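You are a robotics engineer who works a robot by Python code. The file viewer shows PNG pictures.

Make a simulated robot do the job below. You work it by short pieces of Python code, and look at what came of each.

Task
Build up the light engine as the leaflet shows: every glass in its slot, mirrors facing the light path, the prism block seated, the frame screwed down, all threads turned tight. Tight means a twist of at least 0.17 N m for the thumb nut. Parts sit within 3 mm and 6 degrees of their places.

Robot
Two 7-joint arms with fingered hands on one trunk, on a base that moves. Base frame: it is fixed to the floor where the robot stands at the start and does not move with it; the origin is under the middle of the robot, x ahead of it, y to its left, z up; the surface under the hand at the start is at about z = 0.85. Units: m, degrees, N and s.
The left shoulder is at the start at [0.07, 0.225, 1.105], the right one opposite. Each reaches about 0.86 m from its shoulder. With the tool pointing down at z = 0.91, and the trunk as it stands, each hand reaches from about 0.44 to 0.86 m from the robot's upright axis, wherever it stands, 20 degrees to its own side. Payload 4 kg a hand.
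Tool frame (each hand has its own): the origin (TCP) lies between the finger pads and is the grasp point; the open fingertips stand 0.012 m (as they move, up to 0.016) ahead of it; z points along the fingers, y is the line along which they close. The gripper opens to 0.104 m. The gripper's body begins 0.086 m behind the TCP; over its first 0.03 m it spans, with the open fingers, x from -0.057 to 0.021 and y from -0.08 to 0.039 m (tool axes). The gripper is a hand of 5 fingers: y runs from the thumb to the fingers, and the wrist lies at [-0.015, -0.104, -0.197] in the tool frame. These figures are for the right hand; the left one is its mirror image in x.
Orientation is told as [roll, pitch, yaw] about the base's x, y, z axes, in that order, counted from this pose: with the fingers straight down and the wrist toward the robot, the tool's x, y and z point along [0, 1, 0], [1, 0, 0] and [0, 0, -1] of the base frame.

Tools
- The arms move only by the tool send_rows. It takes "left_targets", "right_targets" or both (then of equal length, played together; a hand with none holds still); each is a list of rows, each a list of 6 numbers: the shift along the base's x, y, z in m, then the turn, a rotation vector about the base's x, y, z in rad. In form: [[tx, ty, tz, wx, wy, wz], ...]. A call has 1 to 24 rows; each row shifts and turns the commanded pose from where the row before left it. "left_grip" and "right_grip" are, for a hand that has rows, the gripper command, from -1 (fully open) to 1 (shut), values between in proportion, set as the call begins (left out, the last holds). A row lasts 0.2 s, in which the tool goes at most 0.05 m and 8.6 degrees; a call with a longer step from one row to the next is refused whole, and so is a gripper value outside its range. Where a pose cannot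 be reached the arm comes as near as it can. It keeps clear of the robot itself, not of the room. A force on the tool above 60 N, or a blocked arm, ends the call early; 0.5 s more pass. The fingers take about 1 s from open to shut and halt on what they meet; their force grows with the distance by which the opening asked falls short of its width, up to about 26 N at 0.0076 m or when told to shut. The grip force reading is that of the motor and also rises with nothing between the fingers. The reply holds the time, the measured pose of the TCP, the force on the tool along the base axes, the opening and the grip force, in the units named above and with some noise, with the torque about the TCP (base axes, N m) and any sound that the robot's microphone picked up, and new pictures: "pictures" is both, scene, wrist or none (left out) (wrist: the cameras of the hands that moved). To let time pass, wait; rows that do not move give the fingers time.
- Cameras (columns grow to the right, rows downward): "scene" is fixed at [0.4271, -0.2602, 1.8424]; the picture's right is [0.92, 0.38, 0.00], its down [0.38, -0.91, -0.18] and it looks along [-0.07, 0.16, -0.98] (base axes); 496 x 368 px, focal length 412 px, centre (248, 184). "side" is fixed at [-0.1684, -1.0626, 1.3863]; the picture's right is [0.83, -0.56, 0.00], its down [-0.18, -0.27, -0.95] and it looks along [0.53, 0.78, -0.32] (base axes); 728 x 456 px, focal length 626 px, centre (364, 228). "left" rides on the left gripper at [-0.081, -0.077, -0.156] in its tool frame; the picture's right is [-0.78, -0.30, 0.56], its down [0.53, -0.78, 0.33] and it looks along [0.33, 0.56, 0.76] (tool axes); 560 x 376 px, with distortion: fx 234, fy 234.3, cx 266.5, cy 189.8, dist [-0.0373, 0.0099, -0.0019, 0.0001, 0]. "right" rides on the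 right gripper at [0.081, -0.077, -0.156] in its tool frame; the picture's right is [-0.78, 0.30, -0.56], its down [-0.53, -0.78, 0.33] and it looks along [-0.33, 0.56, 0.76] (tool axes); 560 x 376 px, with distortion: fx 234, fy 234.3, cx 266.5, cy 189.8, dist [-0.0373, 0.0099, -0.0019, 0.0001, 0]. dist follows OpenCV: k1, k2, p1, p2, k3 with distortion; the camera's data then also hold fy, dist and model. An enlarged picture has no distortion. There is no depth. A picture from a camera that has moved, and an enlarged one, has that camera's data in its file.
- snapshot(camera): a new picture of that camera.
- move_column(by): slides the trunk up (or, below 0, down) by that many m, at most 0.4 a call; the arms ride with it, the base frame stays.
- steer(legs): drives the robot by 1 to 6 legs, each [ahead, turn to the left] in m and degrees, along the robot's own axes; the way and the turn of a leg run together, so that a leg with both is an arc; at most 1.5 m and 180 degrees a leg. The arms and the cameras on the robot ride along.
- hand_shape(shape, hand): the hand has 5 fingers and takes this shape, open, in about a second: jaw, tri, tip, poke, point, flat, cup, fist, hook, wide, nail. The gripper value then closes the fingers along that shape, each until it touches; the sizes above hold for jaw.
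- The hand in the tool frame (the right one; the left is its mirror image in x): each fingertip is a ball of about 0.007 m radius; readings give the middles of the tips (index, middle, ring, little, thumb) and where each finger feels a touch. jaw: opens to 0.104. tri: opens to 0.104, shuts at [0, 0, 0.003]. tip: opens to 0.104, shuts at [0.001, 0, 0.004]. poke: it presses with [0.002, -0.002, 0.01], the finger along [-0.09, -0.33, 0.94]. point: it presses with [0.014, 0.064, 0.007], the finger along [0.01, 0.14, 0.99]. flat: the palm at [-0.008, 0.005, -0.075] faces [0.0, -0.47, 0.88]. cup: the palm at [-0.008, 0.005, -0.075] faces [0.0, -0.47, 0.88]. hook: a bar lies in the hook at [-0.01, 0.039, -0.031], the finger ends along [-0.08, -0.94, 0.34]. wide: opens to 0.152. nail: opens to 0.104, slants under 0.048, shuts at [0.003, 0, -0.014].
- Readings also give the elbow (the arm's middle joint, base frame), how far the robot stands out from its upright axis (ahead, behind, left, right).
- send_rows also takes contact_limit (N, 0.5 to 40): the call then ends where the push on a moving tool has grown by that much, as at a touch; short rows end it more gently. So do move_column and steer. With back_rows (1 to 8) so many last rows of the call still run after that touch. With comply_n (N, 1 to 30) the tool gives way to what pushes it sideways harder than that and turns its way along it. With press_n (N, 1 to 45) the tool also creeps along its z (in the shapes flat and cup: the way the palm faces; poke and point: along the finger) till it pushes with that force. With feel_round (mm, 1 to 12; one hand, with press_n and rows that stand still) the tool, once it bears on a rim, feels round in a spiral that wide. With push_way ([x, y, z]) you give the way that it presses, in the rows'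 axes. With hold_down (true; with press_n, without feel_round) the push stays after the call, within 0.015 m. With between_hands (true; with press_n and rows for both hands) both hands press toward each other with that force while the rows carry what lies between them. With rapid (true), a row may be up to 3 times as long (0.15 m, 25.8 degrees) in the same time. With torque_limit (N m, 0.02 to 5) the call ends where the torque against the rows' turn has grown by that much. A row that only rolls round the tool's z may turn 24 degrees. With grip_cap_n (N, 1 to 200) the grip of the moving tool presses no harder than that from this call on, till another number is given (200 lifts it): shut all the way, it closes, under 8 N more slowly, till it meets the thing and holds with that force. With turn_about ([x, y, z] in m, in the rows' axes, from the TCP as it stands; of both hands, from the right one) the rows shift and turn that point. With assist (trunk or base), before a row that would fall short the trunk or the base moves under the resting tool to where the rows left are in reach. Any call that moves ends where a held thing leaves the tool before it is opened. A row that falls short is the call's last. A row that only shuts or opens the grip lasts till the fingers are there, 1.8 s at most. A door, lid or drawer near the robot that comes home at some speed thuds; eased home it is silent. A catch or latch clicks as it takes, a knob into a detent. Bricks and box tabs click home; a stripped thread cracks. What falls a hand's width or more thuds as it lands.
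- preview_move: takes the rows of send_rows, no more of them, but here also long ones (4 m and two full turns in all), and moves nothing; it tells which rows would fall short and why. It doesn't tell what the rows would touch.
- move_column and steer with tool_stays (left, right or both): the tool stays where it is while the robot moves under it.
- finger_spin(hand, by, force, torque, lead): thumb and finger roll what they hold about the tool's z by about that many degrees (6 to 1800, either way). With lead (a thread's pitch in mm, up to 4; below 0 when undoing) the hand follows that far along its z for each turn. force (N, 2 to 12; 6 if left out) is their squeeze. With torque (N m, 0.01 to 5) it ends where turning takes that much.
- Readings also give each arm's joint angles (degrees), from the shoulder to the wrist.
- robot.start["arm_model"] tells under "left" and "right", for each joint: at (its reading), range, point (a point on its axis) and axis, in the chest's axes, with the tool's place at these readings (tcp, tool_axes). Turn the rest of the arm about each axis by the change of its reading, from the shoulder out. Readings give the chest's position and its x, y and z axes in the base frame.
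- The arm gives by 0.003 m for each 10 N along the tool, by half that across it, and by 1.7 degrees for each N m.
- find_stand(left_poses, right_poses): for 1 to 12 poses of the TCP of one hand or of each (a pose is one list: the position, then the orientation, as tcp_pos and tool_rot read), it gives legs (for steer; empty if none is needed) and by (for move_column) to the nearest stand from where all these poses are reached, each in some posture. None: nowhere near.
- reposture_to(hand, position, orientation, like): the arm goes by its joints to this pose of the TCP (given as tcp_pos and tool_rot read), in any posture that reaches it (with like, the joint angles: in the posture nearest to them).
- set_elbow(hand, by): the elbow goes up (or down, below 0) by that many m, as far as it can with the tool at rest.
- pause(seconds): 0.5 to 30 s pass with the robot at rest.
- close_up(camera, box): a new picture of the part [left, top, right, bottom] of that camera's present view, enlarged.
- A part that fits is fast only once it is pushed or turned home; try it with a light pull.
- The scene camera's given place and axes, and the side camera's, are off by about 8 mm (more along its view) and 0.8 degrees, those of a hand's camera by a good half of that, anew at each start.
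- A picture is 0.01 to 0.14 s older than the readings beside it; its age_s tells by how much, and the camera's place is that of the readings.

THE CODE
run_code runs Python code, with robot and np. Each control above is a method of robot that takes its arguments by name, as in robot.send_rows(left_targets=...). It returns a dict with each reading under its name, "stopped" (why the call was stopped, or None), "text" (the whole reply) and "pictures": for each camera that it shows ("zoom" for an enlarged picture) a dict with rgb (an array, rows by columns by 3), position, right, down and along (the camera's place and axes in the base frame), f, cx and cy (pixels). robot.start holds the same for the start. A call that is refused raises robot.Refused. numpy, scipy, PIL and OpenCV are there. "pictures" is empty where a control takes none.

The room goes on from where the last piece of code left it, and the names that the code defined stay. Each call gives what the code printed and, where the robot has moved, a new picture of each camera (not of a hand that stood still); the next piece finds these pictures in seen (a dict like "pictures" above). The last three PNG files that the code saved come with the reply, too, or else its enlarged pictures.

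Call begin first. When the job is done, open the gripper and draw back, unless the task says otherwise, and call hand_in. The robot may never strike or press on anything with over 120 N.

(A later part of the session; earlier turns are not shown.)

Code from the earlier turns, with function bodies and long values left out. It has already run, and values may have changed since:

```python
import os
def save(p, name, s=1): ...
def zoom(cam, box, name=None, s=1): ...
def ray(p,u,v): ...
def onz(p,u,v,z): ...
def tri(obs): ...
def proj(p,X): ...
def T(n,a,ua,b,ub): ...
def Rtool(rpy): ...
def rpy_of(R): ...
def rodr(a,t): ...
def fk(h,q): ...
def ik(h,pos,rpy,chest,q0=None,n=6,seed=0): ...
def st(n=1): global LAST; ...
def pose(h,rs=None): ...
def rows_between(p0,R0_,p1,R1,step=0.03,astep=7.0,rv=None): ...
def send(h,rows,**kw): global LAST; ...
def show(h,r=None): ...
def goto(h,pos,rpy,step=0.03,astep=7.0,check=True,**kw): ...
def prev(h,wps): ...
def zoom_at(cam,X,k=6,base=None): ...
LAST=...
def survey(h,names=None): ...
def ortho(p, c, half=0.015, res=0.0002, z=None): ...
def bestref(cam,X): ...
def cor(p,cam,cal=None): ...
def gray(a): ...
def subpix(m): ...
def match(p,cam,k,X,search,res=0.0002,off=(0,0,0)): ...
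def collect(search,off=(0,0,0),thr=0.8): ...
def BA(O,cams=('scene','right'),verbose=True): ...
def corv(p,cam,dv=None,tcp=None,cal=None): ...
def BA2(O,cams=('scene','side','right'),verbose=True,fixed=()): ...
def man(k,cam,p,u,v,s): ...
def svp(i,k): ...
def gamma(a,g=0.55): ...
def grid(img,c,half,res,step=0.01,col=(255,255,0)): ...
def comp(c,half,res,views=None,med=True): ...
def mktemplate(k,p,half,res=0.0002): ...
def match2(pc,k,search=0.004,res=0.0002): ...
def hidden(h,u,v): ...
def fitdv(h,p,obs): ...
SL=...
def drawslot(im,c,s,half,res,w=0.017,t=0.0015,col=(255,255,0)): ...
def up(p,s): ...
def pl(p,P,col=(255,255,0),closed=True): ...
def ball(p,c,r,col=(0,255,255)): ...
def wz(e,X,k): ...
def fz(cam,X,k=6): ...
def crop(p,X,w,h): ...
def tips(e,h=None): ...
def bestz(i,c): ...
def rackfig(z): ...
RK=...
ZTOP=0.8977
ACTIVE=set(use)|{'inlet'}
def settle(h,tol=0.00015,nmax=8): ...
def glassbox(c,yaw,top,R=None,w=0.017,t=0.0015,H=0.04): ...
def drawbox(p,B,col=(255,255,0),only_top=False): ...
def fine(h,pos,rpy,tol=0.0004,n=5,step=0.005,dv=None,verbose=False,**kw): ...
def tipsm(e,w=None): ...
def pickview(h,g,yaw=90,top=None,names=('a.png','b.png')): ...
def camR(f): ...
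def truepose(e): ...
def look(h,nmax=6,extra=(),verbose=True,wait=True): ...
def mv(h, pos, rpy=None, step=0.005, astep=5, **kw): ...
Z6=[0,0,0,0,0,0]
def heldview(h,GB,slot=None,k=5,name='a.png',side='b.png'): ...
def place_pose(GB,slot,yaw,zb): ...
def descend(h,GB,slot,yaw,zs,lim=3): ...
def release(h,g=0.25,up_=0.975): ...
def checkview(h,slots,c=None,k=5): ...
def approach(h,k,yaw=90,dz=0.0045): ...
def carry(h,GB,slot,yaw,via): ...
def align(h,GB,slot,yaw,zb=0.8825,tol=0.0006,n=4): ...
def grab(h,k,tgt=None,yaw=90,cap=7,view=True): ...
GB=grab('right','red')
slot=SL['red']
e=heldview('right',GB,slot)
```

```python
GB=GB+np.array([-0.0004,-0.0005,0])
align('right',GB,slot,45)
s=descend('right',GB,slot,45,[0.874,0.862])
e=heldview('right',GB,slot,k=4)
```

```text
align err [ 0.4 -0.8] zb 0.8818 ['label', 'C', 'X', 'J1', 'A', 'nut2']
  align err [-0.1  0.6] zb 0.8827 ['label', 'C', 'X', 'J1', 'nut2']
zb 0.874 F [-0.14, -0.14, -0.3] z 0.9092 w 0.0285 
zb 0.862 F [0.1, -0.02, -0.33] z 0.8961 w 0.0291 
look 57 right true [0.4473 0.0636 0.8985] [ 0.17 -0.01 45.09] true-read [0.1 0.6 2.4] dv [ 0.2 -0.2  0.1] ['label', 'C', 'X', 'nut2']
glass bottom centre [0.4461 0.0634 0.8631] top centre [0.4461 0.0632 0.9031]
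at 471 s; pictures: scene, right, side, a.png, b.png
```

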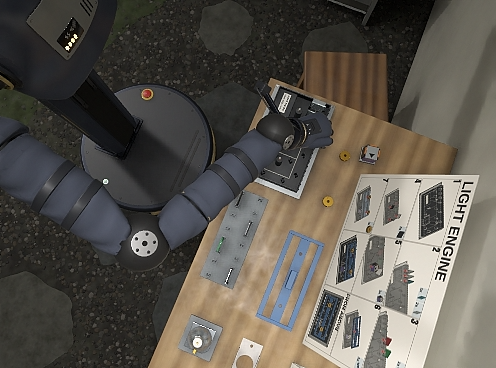

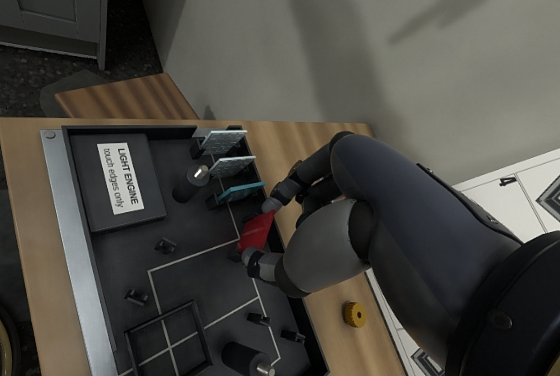

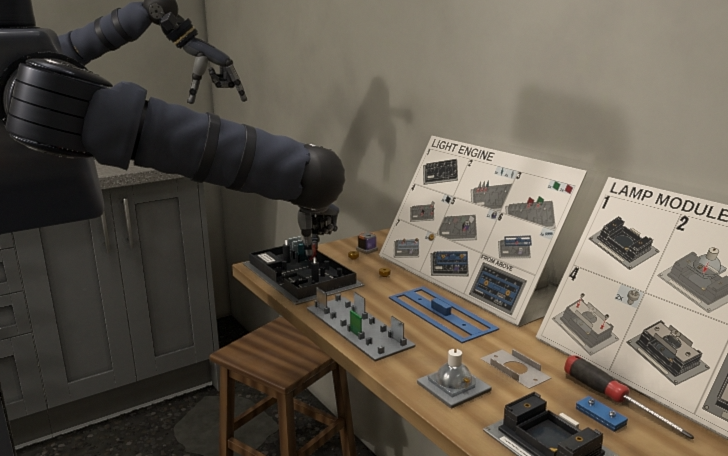

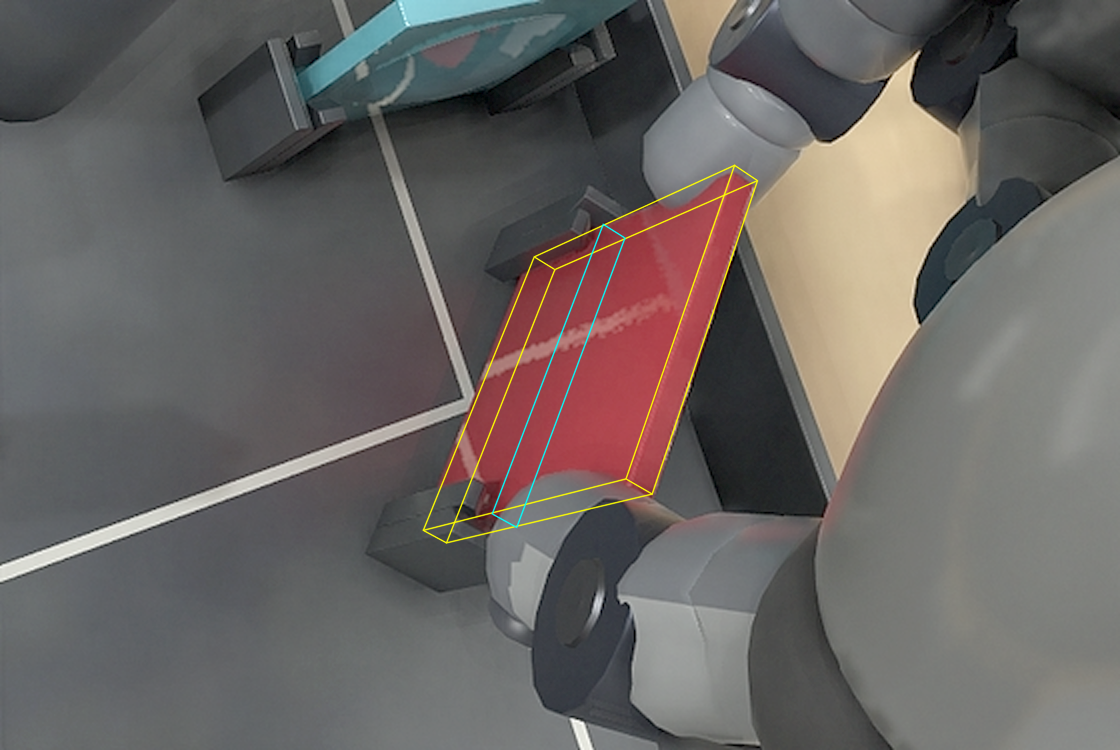

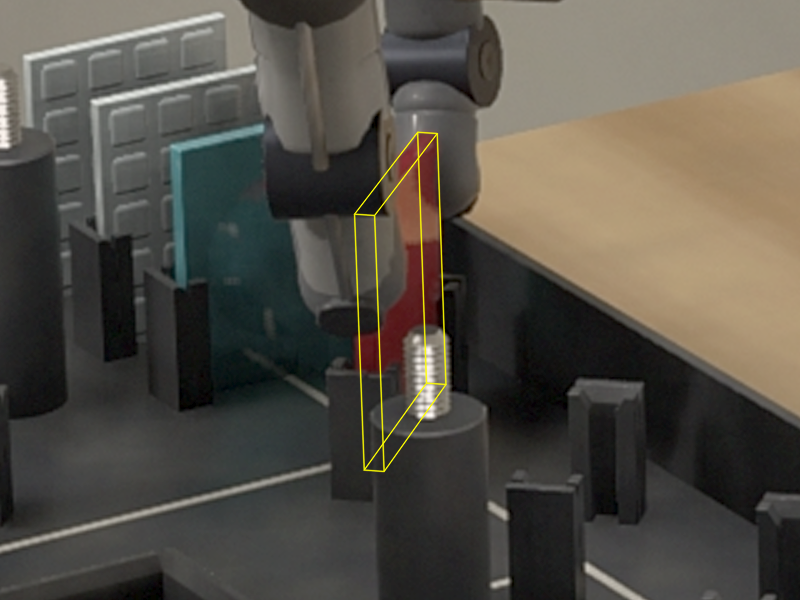

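```python
descend('right',GB,slot,45,[0.8600],lim=2)
release('right',0.25)
e=checkview('right',['s3','red'],k=4.5); os.replace('a.png','c.png')
mv('right',[0.41,-0.1,0.985],[0,0,70],step=0.025,grip=0.18)
e,tgt=approach('right','green',dz=0.0035)
```

```text
zb 0.86 F [-0.36, 0.26, 0.04] z 0.895 w 0.0288 
right pos [0.4468, 0.0637, 0.895] rot [-0.4, 0.2, 45.1] F [-0.8, 0.0, -0.1] T [0.0, 0.0, 0.03] w 0.0413 gf 0.1 q [69, 16, -93, 82, 52, -46, 33] t 476.8
right pos [0.4457, 0.0622, 0.9753] rot [-0.4, 0.2, 45.1] F [0.7, -0.3, 0.0] T [0.03, 0.0, 0.01] w 0.0413 gf 0.1 q [76, 18, -90, 88, 58, -53, 33] t 480.6
look 58 right true [0.4457 0.0631 0.9743] [-0.29  0.17 45.11] true-read [ 0.2  0.9 -0.6] dv [ 0.3  0.  -0.1] ['label', 'C', 'X', 'A']
look 59 right true [ 0.3557 -0.2483  0.9637] [-0.09 -0.21 89.72] true-read [ 0.1 -0.2  1.6] dv [-0.4  0.5  0.4] ['B', 'X', 'C', 'label']
look 60 right true [ 0.3554 -0.2505  0.9131] [ 0.13 -0.18 90.23] true-read [ 0.4 -1.1  0.6] dv [-0.2  0.6  0.5] ['X', 'C', 'label']
target [ 0.3556 -0.2492  0.8942]
right pos [0.3571, -0.2495, 0.892] rot [-0.1, 0.2, 89.8] F [0.1, -0.2, -0.4] T [-0.04, 0.0, 0.0] w 0.0438 gf 0.2 q [62, 60, -85, 92, 112, -55, -73] t 497.3
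look 61 right true [ 0.3561 -0.2484  0.8931] [-0.21  0.23 89.71] true-read [-1.1  1.   1.1] dv [ 0.5 -0.  -0.1] ['C', 'label', 'nut1', 'prism']
at 500 s; pictures: scene, right, side, c.png, a.png, b.png
```

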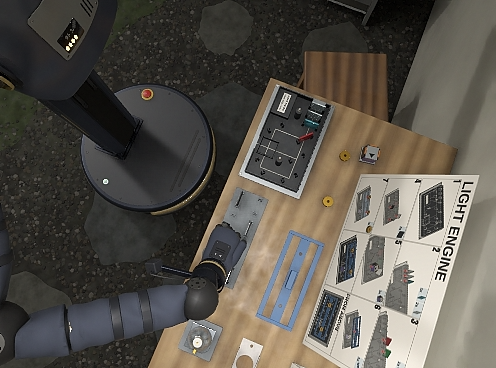

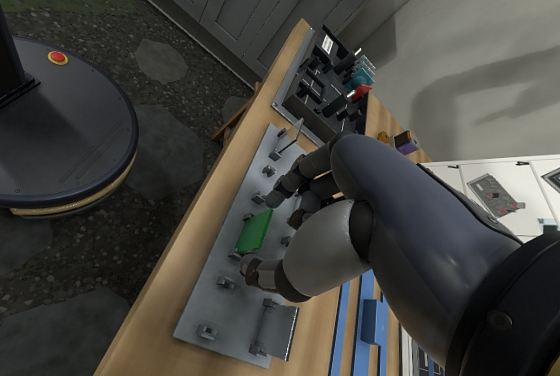

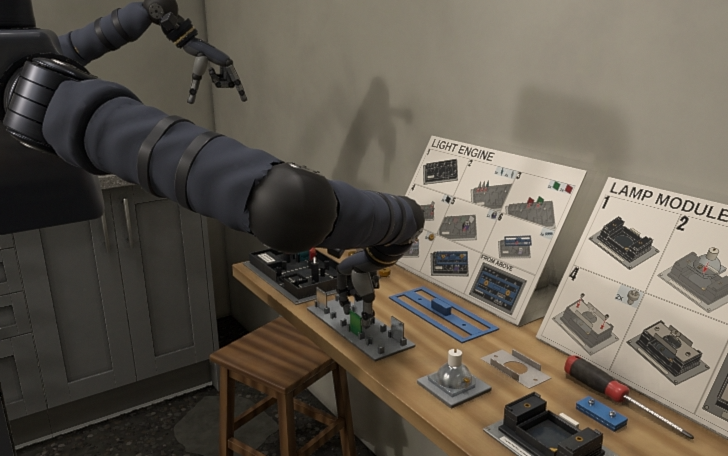

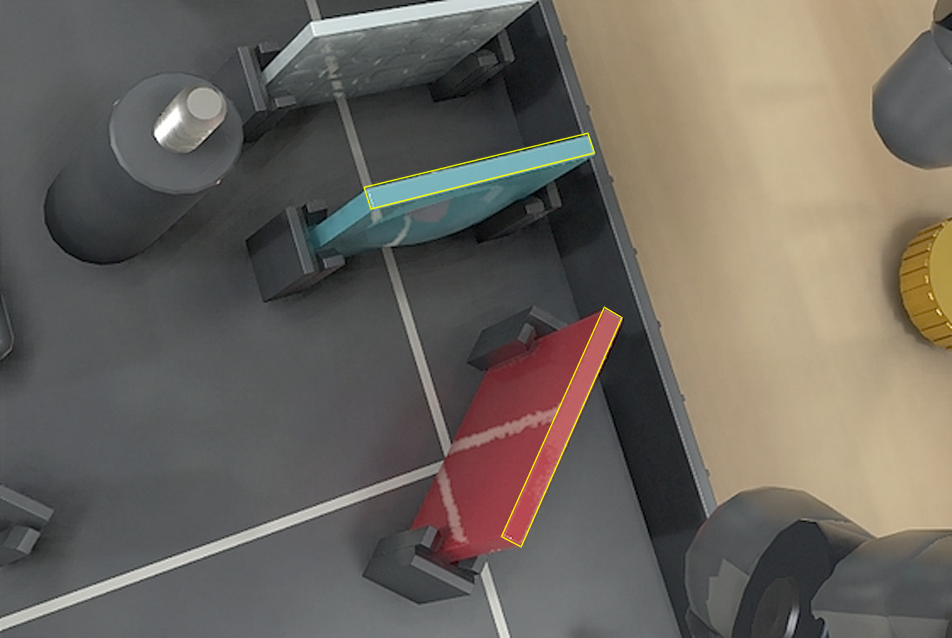

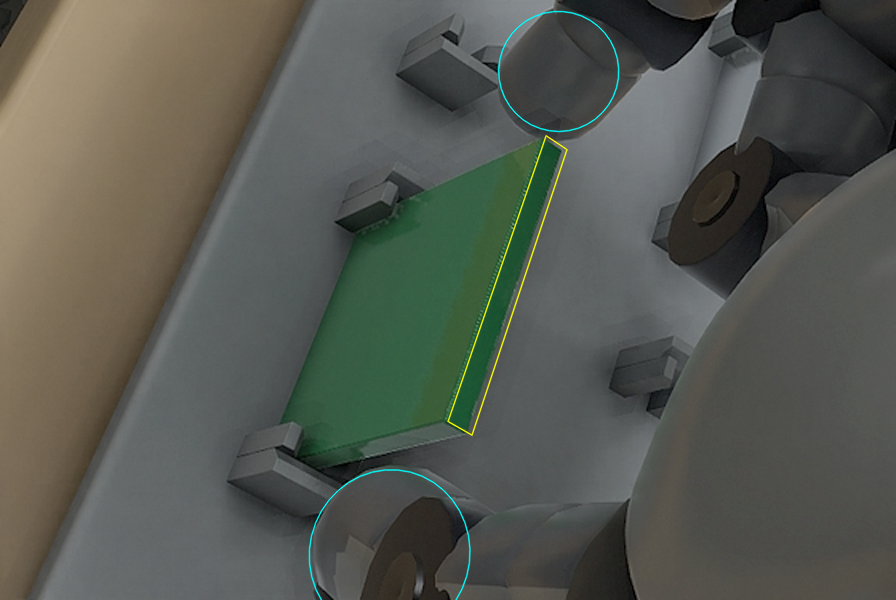

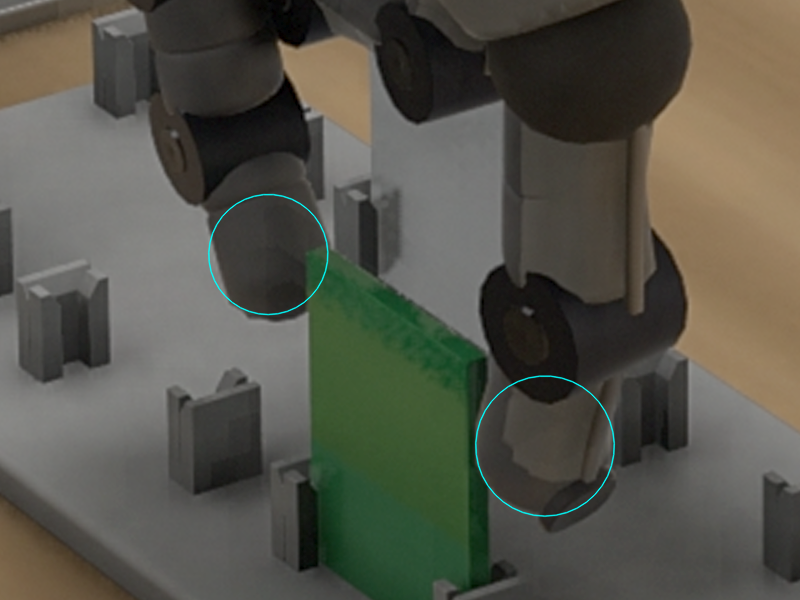

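```python
RK['green']=(0.3540,-0.2494)
GB=grab('right','green',np.array([0.3551,-0.2492,0.8940]))
slot=SL['green']
e=carry('right',GB,slot,45,[[0.41,-0.1,0.985,0,0,65]])
```

```text
right pos [0.3548, -0.2503, 0.893] rot [0.2, -0.2, 90.2] F [0.4, -0.4, 0.0] T [-0.01, 0.01, 0.02] w 0.0286 gf 7.1 q [62, 60, -85, 92, 113, -56, -74] t 504.6
[[-0.0002, 0.0171, 0.0037], None, None, None, [0.0001, -0.0167, 0.0034]]
look 62 right true [ 0.3549 -0.2492  0.8944] [ 0.01 -0.18 90.22] true-read [0.1 1.1 1.4] dv [0.3 0.1 0.3] ['C', 'label', 'prism']
GB centre [ 0.9266 -0.3298 36.6568]
right pos [0.3556, -0.2486, 0.9673] rot [0.5, 0.1, 90.2] F [0.0, 0.3, -0.6] T [-0.01, -0.01, -0.01] w 0.028 gf 7.4 q [68, 63, -81, 97, 113, -63, -67] t 510.5
look 63 right true [ 0.3557 -0.2491  0.9683] [ 0.43 -0.04 90.24] true-read [ 0.2 -0.5  1.3] dv [1.1 0.9 0.7] ['B', 'X', 'C', 'label']
glass bottom centre [ 0.3545 -0.2494  0.9317] top centre [ 0.3548 -0.2493  0.9717]
right pos [0.4455, 0.0102, 0.9755] rot [0.0, 0.0, 45.1] F [-0.2, -0.7, -0.3] T [-0.02, -0.01, 0.03] w 0.028 gf 7.1 q [77, 26, -90, 94, 60, -51, 30] t 517.7
look 64 right true [0.446  0.0105 0.9762] [-0.16 -0.08 45.14] true-read [0.6 0.4 0.8] dv [-0.4  0.7 -0.1] ['X', 'B', 'C', 'label', 'J2', 'nut1']
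right pos [0.4457, 0.0102, 0.9218] rot [0.1, 0.4, 45.1] F [0.2, 0.4, 0.4] T [0.0, -0.01, -0.01] w 0.0295 gf 7.1 q [71, 25, -92, 89, 56, -47, 29] t 523.2
look 65 right true [0.4458 0.0103 0.9226] [ 0.12  0.37 45.14] true-read [0.  0.2 0.4] dv [-0.4  0.8  1.8] ['X', 'B', 'C', 'label', 'J2']
glass bottom centre [0.4447 0.0107 0.886 ] top centre [0.445  0.0109 0.926 ]
at 528 s; pictures: scene, right, side, c.png, a.png, b.png
```

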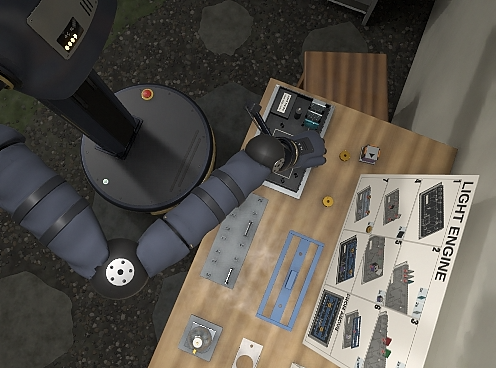

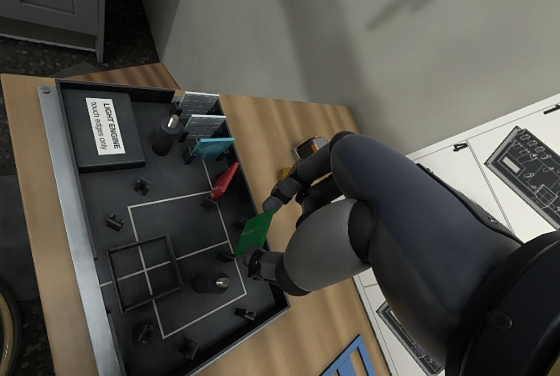

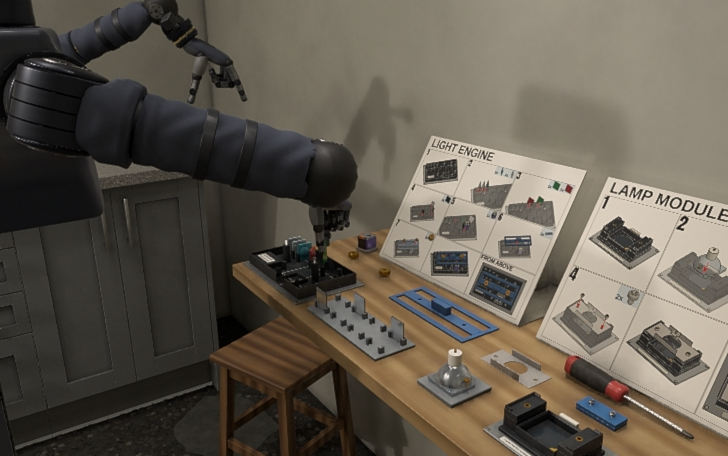

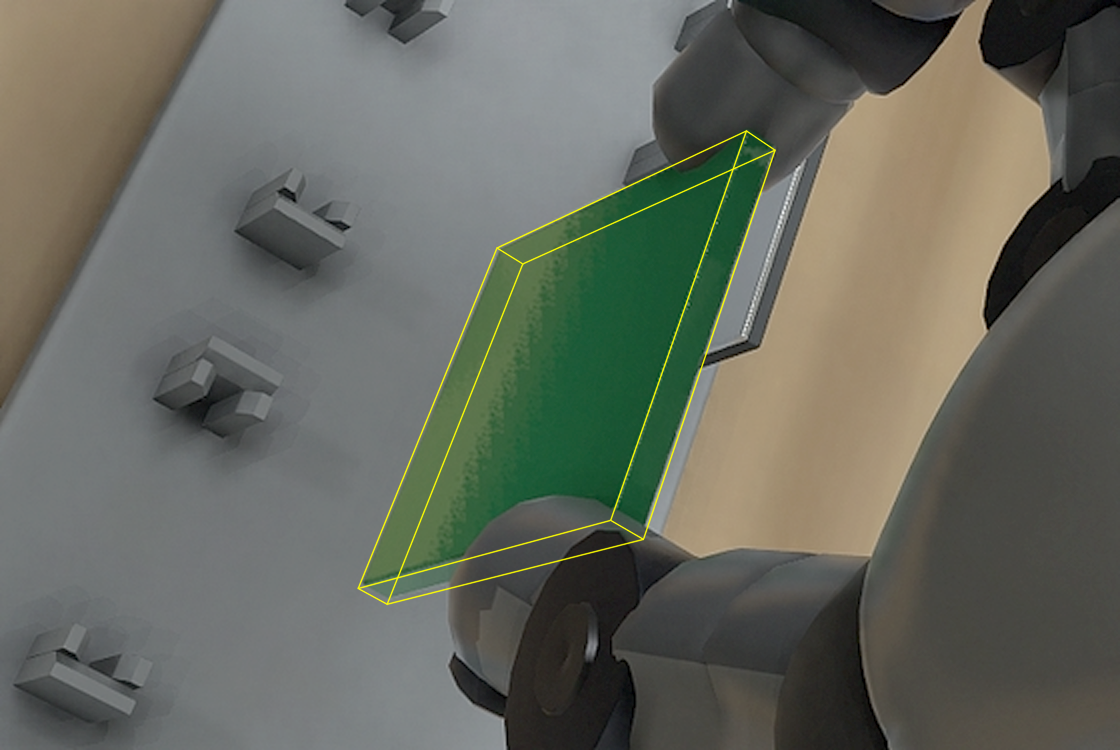

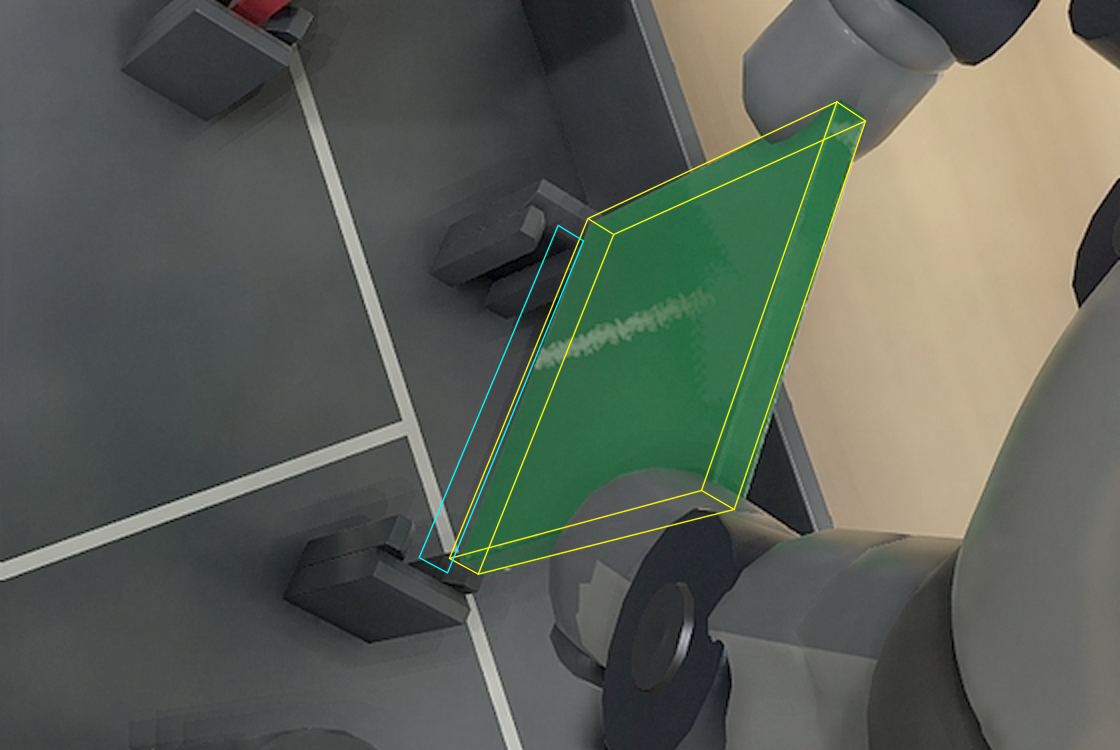

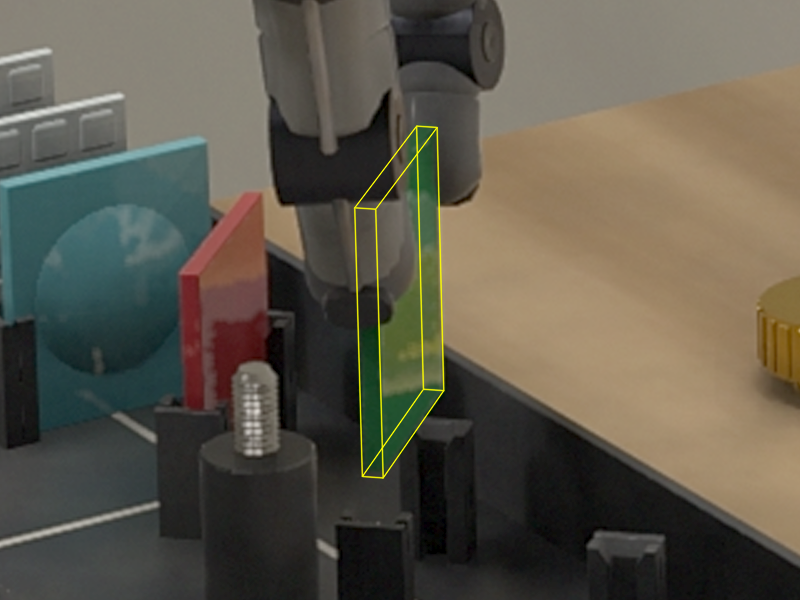

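```python
align('right',GB,slot,45)
s=descend('right',GB,slot,45,[0.874,0.863])
e=heldview('right',GB,slot,k=4)
```

```text
align err [-0.2  0.8] zb 0.8821 ['X', 'C', 'B', 'label', 'J2']
  align err [-0.6 -0.4] zb 0.882 ['X', 'B', 'C', 'label', 'J2']
  align err [1.  0.3] zb 0.883 ['X', 'B', 'C', 'label', 'J2']
  align err [-0.3 -0.1] zb 0.8829 ['X', 'C', 'B', 'label', 'J2']
STOPPED stopped in row 5 (right hand): the force on the tool changed by as much as was asked; the commanded pose now lies on the row's line, as far along as the tool got
zb 0.874 F [-0.1, 0.0, 2.2] z 0.9142 w 0.0281 
look 70 right true [0.4462 0.0107 0.9143] [-0.11 -0.08 44.62] true-read [-0.5 -0.5  0.1] dv [ 0.8 -0.6  0.2] ['X', 'C', 'B', 'label', 'J2']
glass bottom centre [0.4454 0.0111 0.8776] top centre [0.4454 0.0112 0.9176]
at 550 s; pictures: scene, right, side, a.png, b.png
```

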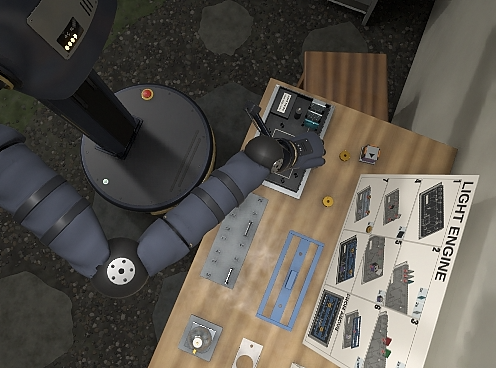

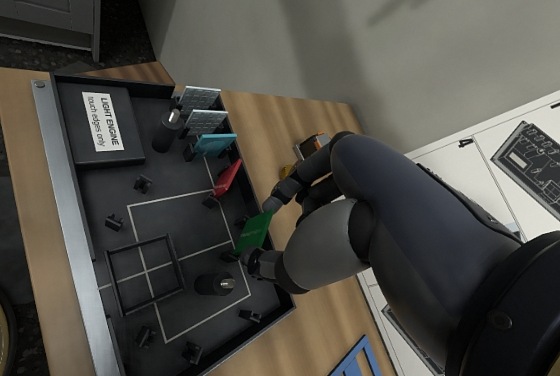

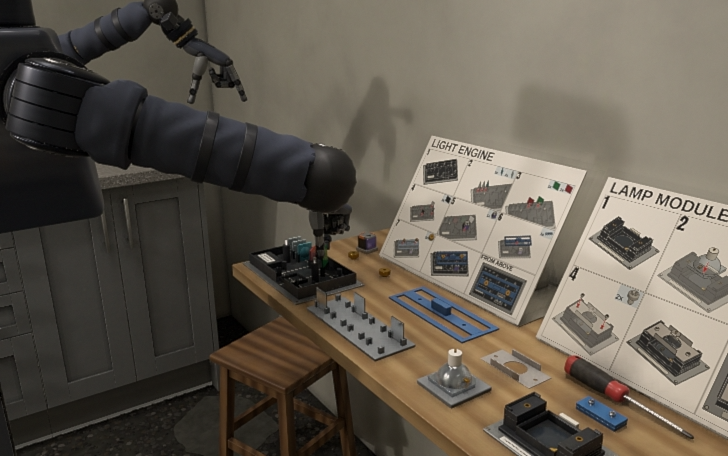

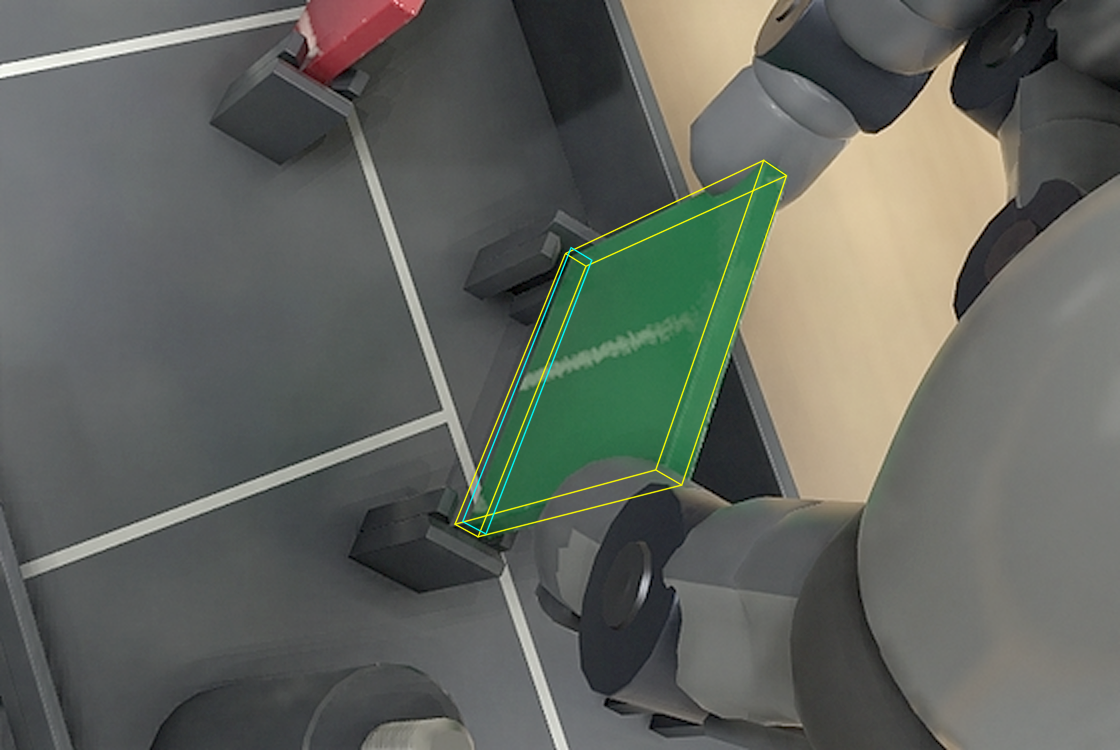

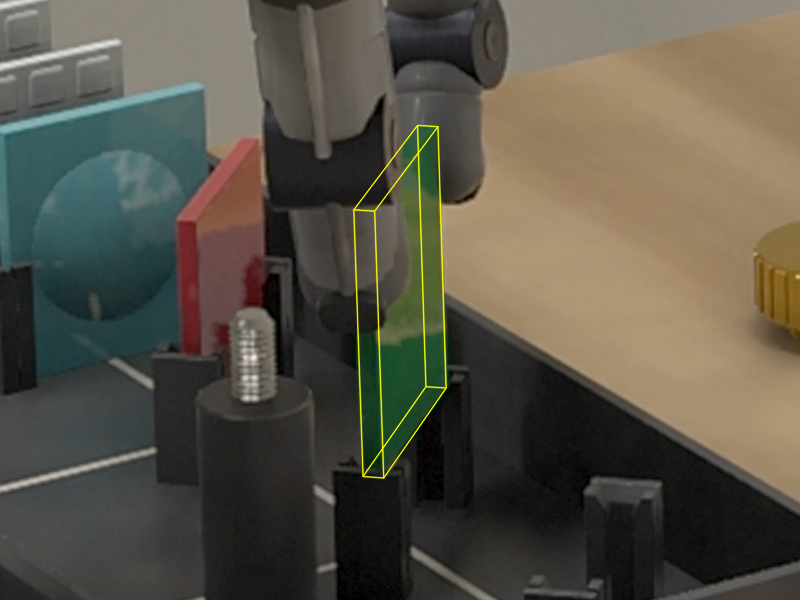

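```python
r=robot.pause(seconds=2); print(r['right_ft_force'],r.get('right_mean force'),r['right_wrist_torque'],r.get('right_touch'))
d=np.array([np.cos(np.pi/4),np.sin(np.pi/4),0]); c=np.array([slot[0],slot[1],0.878])
a=up(wz(e,c,6),3); a['rgb']=gamma(a['rgb'],0.55)
save(np.hstack([crop(a,c-0.017*d,560,500)['rgb'],crop(a,c+0.017*d,560,500)['rgb']]),'a.png')
b=up(fz('side',c),6); b['rgb']=gamma(b['rgb'],0.45); save(crop(b,c,700,600),'b.png')
```

```text
[-0.3, -0.6, -0.3] [0.18, 0.2, -0.03] [0.0, 0.01, 0.0] [[-0.0002, 0.0171, 0.004], None, None, None, [0.0009, -0.018, 0.0027]]
at 556 s; pictures: scene, side, a.png, b.png
```

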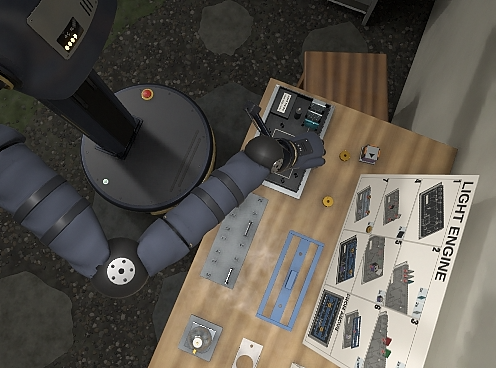

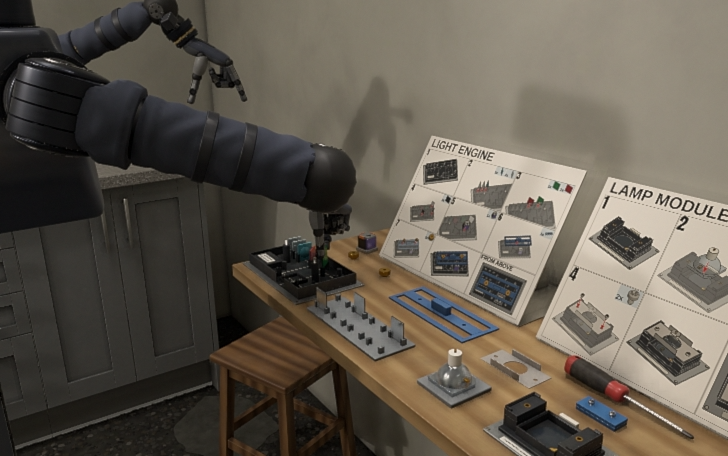

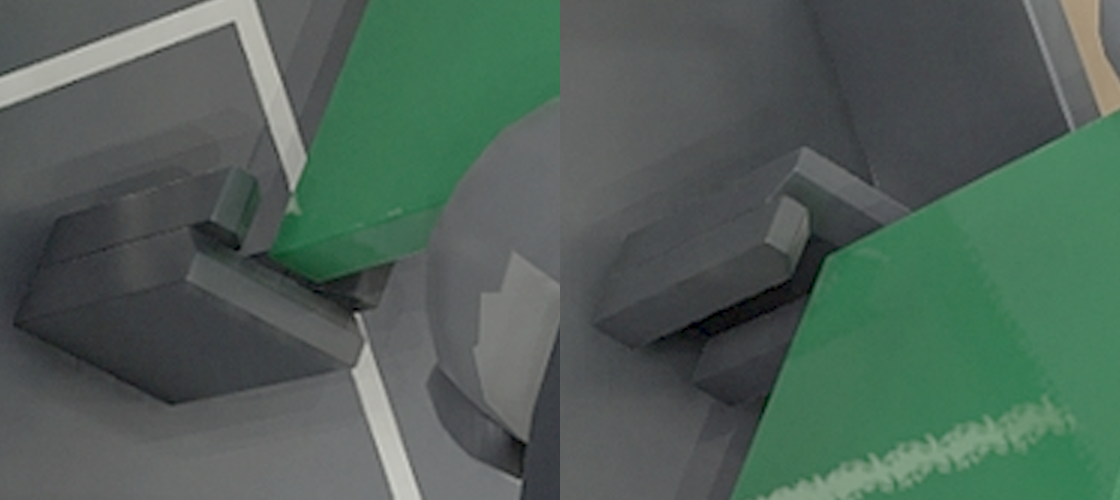

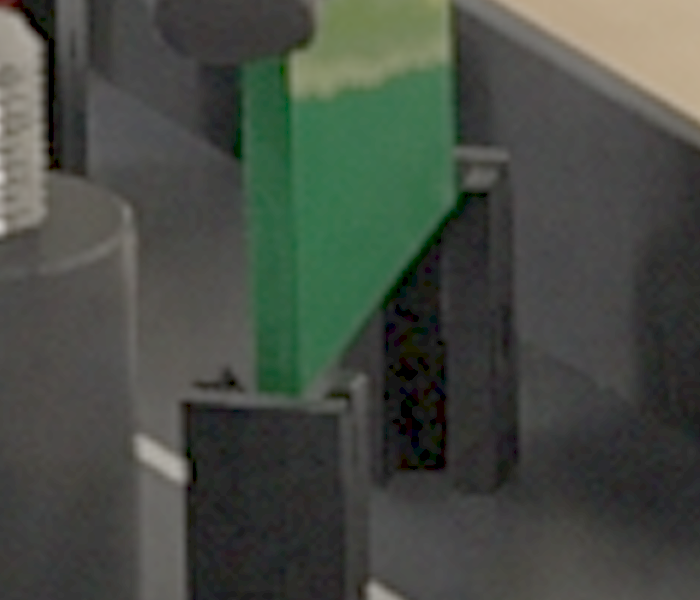

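```python
GB=GB+np.array([-0.0002,-0.0005,0])
s=descend('right',GB,slot,45,[0.872,0.863])
e=heldview('right',GB,slot,k=4)
```

```text
zb 0.872 F [0.05, -0.19, -0.08] z 0.9073 w 0.0294 
zb 0.863 F [-0.4, -0.67, -0.14] z 0.8992 w 0.0294 
look 71 right true [0.4464 0.0114 0.9005] [-0.1  -0.13 45.13] true-read [-0.1  0.5  1.3] dv [-0.3  0.1  0.3] ['X', 'B', 'C', 'label']
glass bottom centre [0.4454 0.0114 0.8639] top centre [0.4454 0.0115 0.9039]
at 567 s; pictures: scene, right, side, a.png, b.png
```

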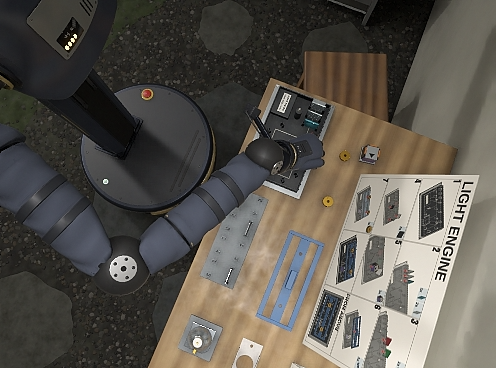

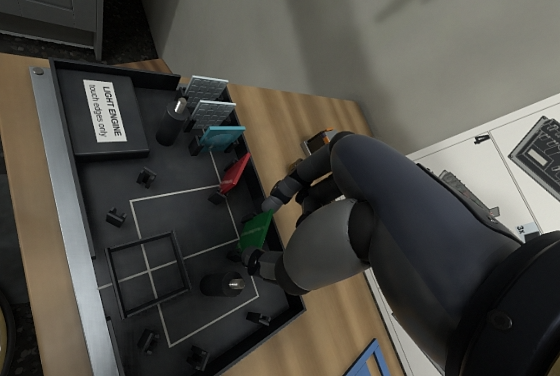

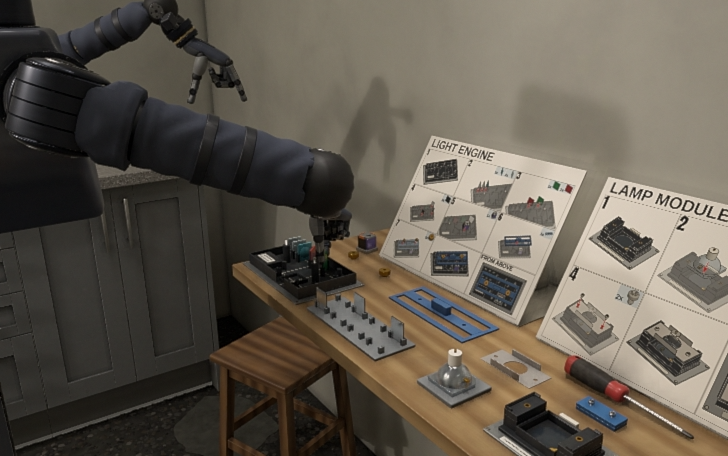

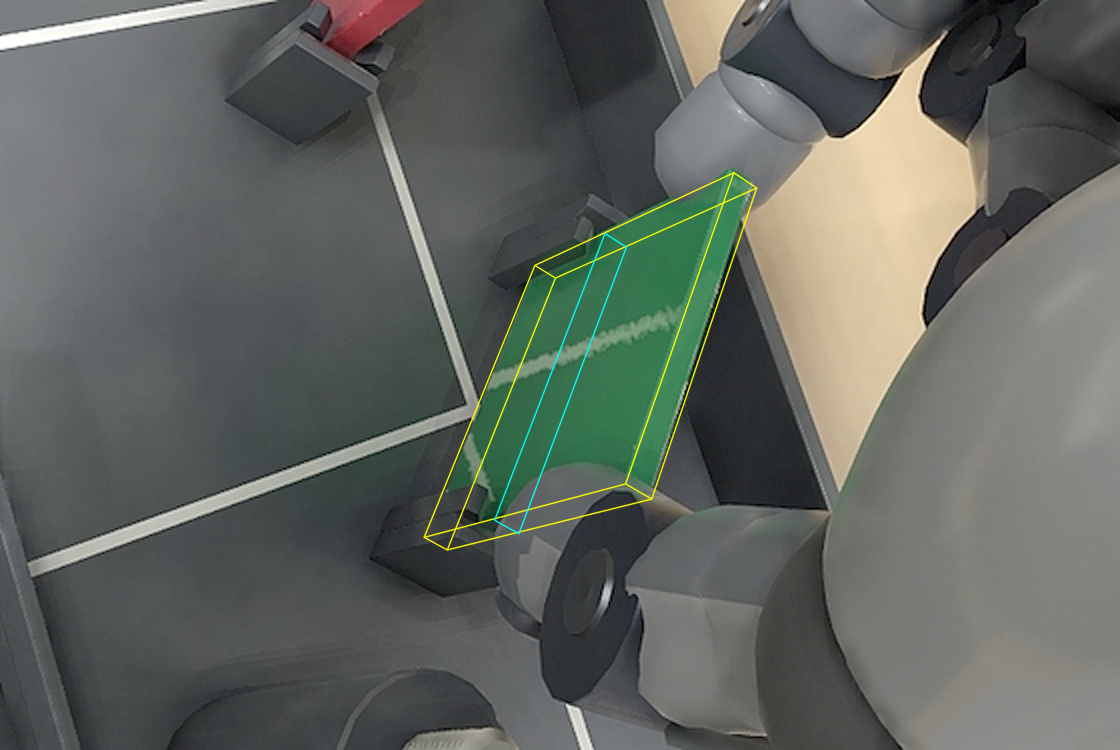

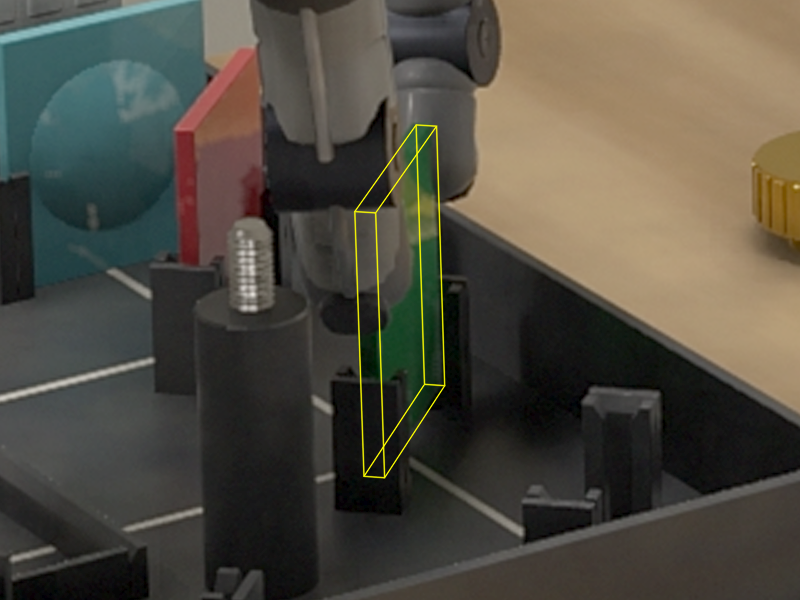

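```python
descend('right',GB,slot,45,[0.8622],lim=2)
release('right',0.27)
e=checkview('right',['green','red'],k=4)
mv('right',[0.40,-0.15,0.99],[0,0,90],step=0.025,grip=0.18); show('right')
print('to 225'); prev('right',[[0.3545,-0.1335,0.9,0,0,90],[0.3545,-0.1335,0.98,0,0,90],[0.36,-0.05,0.98,0,0,150],[0.3695,0.0633,0.98,0,0,190],[0.3695,0.0633,0.98,0,0,225],[0.3695,0.0633,0.895,0,0,225]])
print('to -45'); prev('right',[[0.40,-0.19,0.9,0,0,90],[0.40,-0.19,0.98,0,0,90],[0.37,-0.1,0.98,0,0,20],[0.3694,-0.0405,0.98,0,0,-45],[0.3694,-0.0405,0.895,0,0,-45]])
print('prism 190'); prev('right',[[0.5,0.0,1.02,0,0,140],[0.606,0.085,1.0,0,0,190],[0.606,0.085,0.89,0,0,190],[0.606,0.085,1.0,0,0,190],[0.3694,0.0114,1.0,0,0,90],[0.3694,0.0114,0.9,0,0,90]])
print('left'); prev('left',[[0.36,0.1,1.05,0,0,-60],[0.3545,-0.1335,0.98,0,0,-90],[0.3545,-0.1335,0.895,0,0,-90],[0.3545,-0.1335,0.98,0,0,-90],[0.3695,0.0633,0.98,0,0,-20],[0.3695,0.0633,0.98,0,0,45],[0.3695,0.0633,0.895,0,0,45]])
```

```text
zb 0.8622 F [-0.45, -0.33, -0.15] z 0.8982 w 0.0304 
right pos [0.4463, 0.011, 0.8982] rot [0.3, 0.1, 45.2] F [-0.1, 0.1, 0.6] T [0.01, 0.0, 0.01] w 0.037 gf 0.0 q [69, 24, -92, 87, 54, -44, 29] t 572.6
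right pos [0.4472, 0.0096, 0.9744] rot [0.3, 0.1, 45.2] F [-1.4, 0.6, 0.0] T [-0.02, 0.03, 0.02] w 0.037 gf 0.1 q [76, 26, -89, 93, 60, -51, 29] t 576.3
look 72 right true [0.447  0.0109 0.9747] [ 0.3   0.13 45.14] true-read [-0.3  1.3  0.8] dv [-0.   0.2  0.4] ['X', 'B', 'C', 'label', 'nut1']
right pos [0.3983, -0.1503, 0.9904] rot [-0.1, -0.1, 90.0] F [0.6, -0.6, -0.1] T [0.03, -0.01, 0.01] w 0.0409 gf 0.0 q [73, 48, -82, 93, 108, -62, -54] t 583.2
to 225
right hand would fall short: row 6 (row 6: the arm would meet the robot's body; short by 0.046 m and 0.0 degrees; the last pose is in reach with the trunk moved by -0.05 m; with assist the robot looks for a place from which the rows are in reach)
right fingertips at the last pose, as now bent (base frame): [[0.351, 0.043, 0.89], [0.367, 0.072, 0.941], [0.358, 0.086, 0.95], [0.35, 0.095, 0.956], [0.392, 0.084, 0.891]]
to -45
every row is in reach
right fingertips at the last pose, as now bent (base frame): [[0.391, -0.061, 0.89], [0.362, -0.044, 0.941], [0.348, -0.054, 0.95], [0.339, -0.061, 0.956], [0.35, -0.02, 0.891]]
prism 190
right hand would fall short: row 1, 2, 3, 4, 5 (row 1: the arm is stretched; short by 0.02 m and 5.0 degrees; another posture of the arm reaches the last pose; with assist the robot looks for a place from which the rows are in reach)
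right fingertips at the last pose, as now bent (base frame): [[0.371, 0.039, 0.895], [0.38, 0.007, 0.946], [0.396, 0.004, 0.955], [0.408, 0.003, 0.961], [0.371, -0.018, 0.896]]
left
every row is in reach
left fingertips at the last pose, as now bent (base frame): [[0.411, 0.104, 0.893], [0.361, 0.067, 0.942], [0.347, 0.076, 0.95], [0.339, 0.083, 0.957], [0.328, 0.021, 0.893]]
at 584 s; pictures: scene, right, side, a.png, b.png
```

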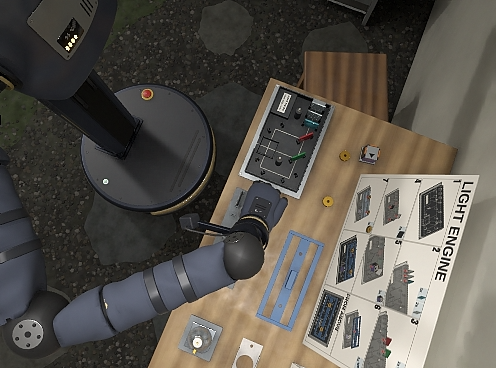

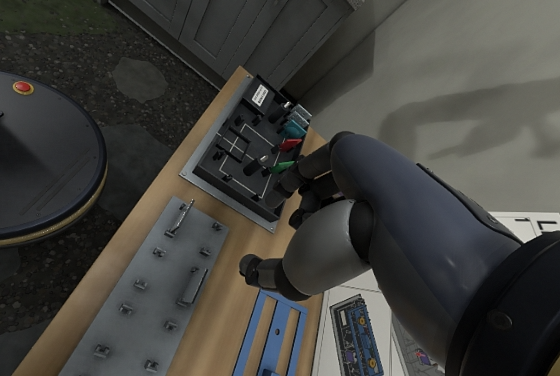

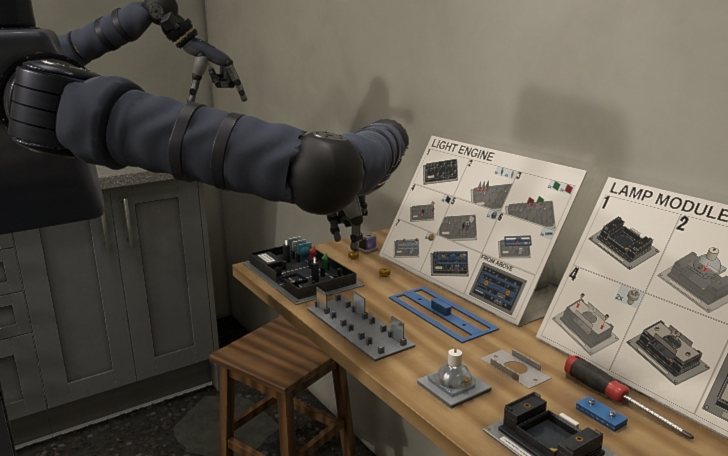

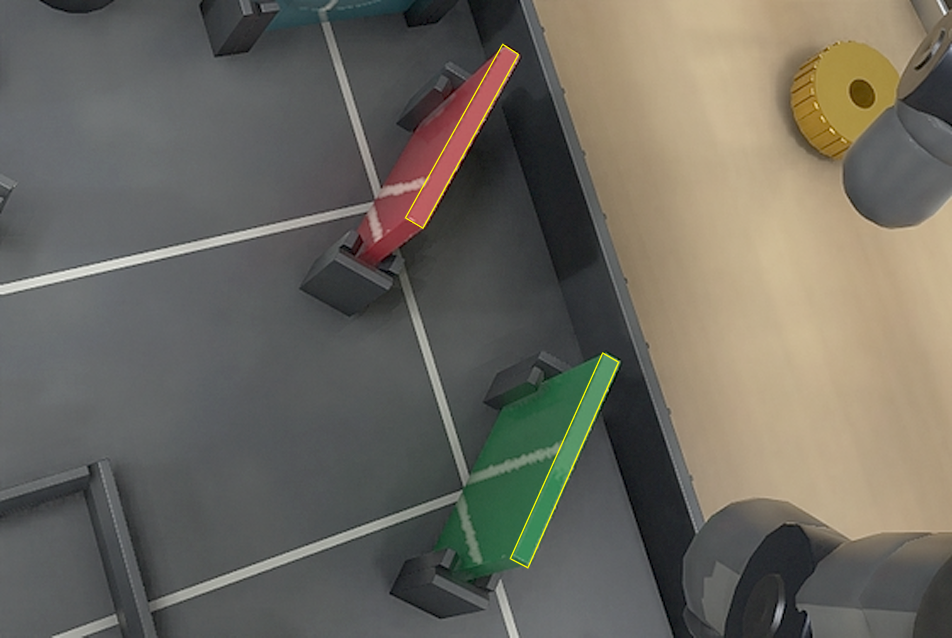

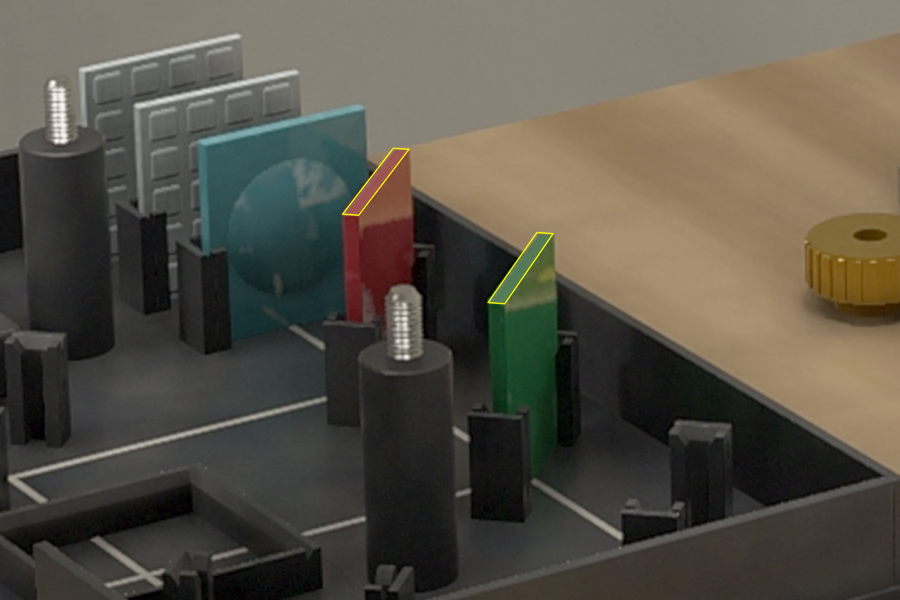

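```python
ACTIVE-= {'J1','J2'}
e,tgt=approach('right','m3',dz=0.004)
```

```text
look 73 right true [ 0.4011 -0.3065  0.9631] [ 0.06 -0.14 89.93] true-read [-0.   1.5 -0.5] dv [0.6 0.7 0.9] ['X', 'C', 'label']
look 74 right true [ 0.4002 -0.3084  0.9131] [-0.04 -0.05 89.86] true-read [ 0.2  0.8 -0.2] dv [-0.6 -0.3  0.5] ['C', 'nut1', 'prism']
target [ 0.4009 -0.3072  0.8937]
right pos [0.402, -0.3076, 0.8919] rot [0.0, 0.0, 89.9] F [0.2, 0.3, -0.1] T [0.01, -0.02, 0.03] w 0.0413 gf 0.1 q [61, 56, -79, 74, 117, -65, -86] t 597.0
look 75 right true [ 0.4011 -0.3077  0.8918] [-0.1  -0.16 89.92] true-read [-1.  -0.3 -0.3] dv [-0.9  0.4  0.1] ['C', 'nut1', 'prism']
at 600 s; pictures: scene, right, side, a.png, b.png
```

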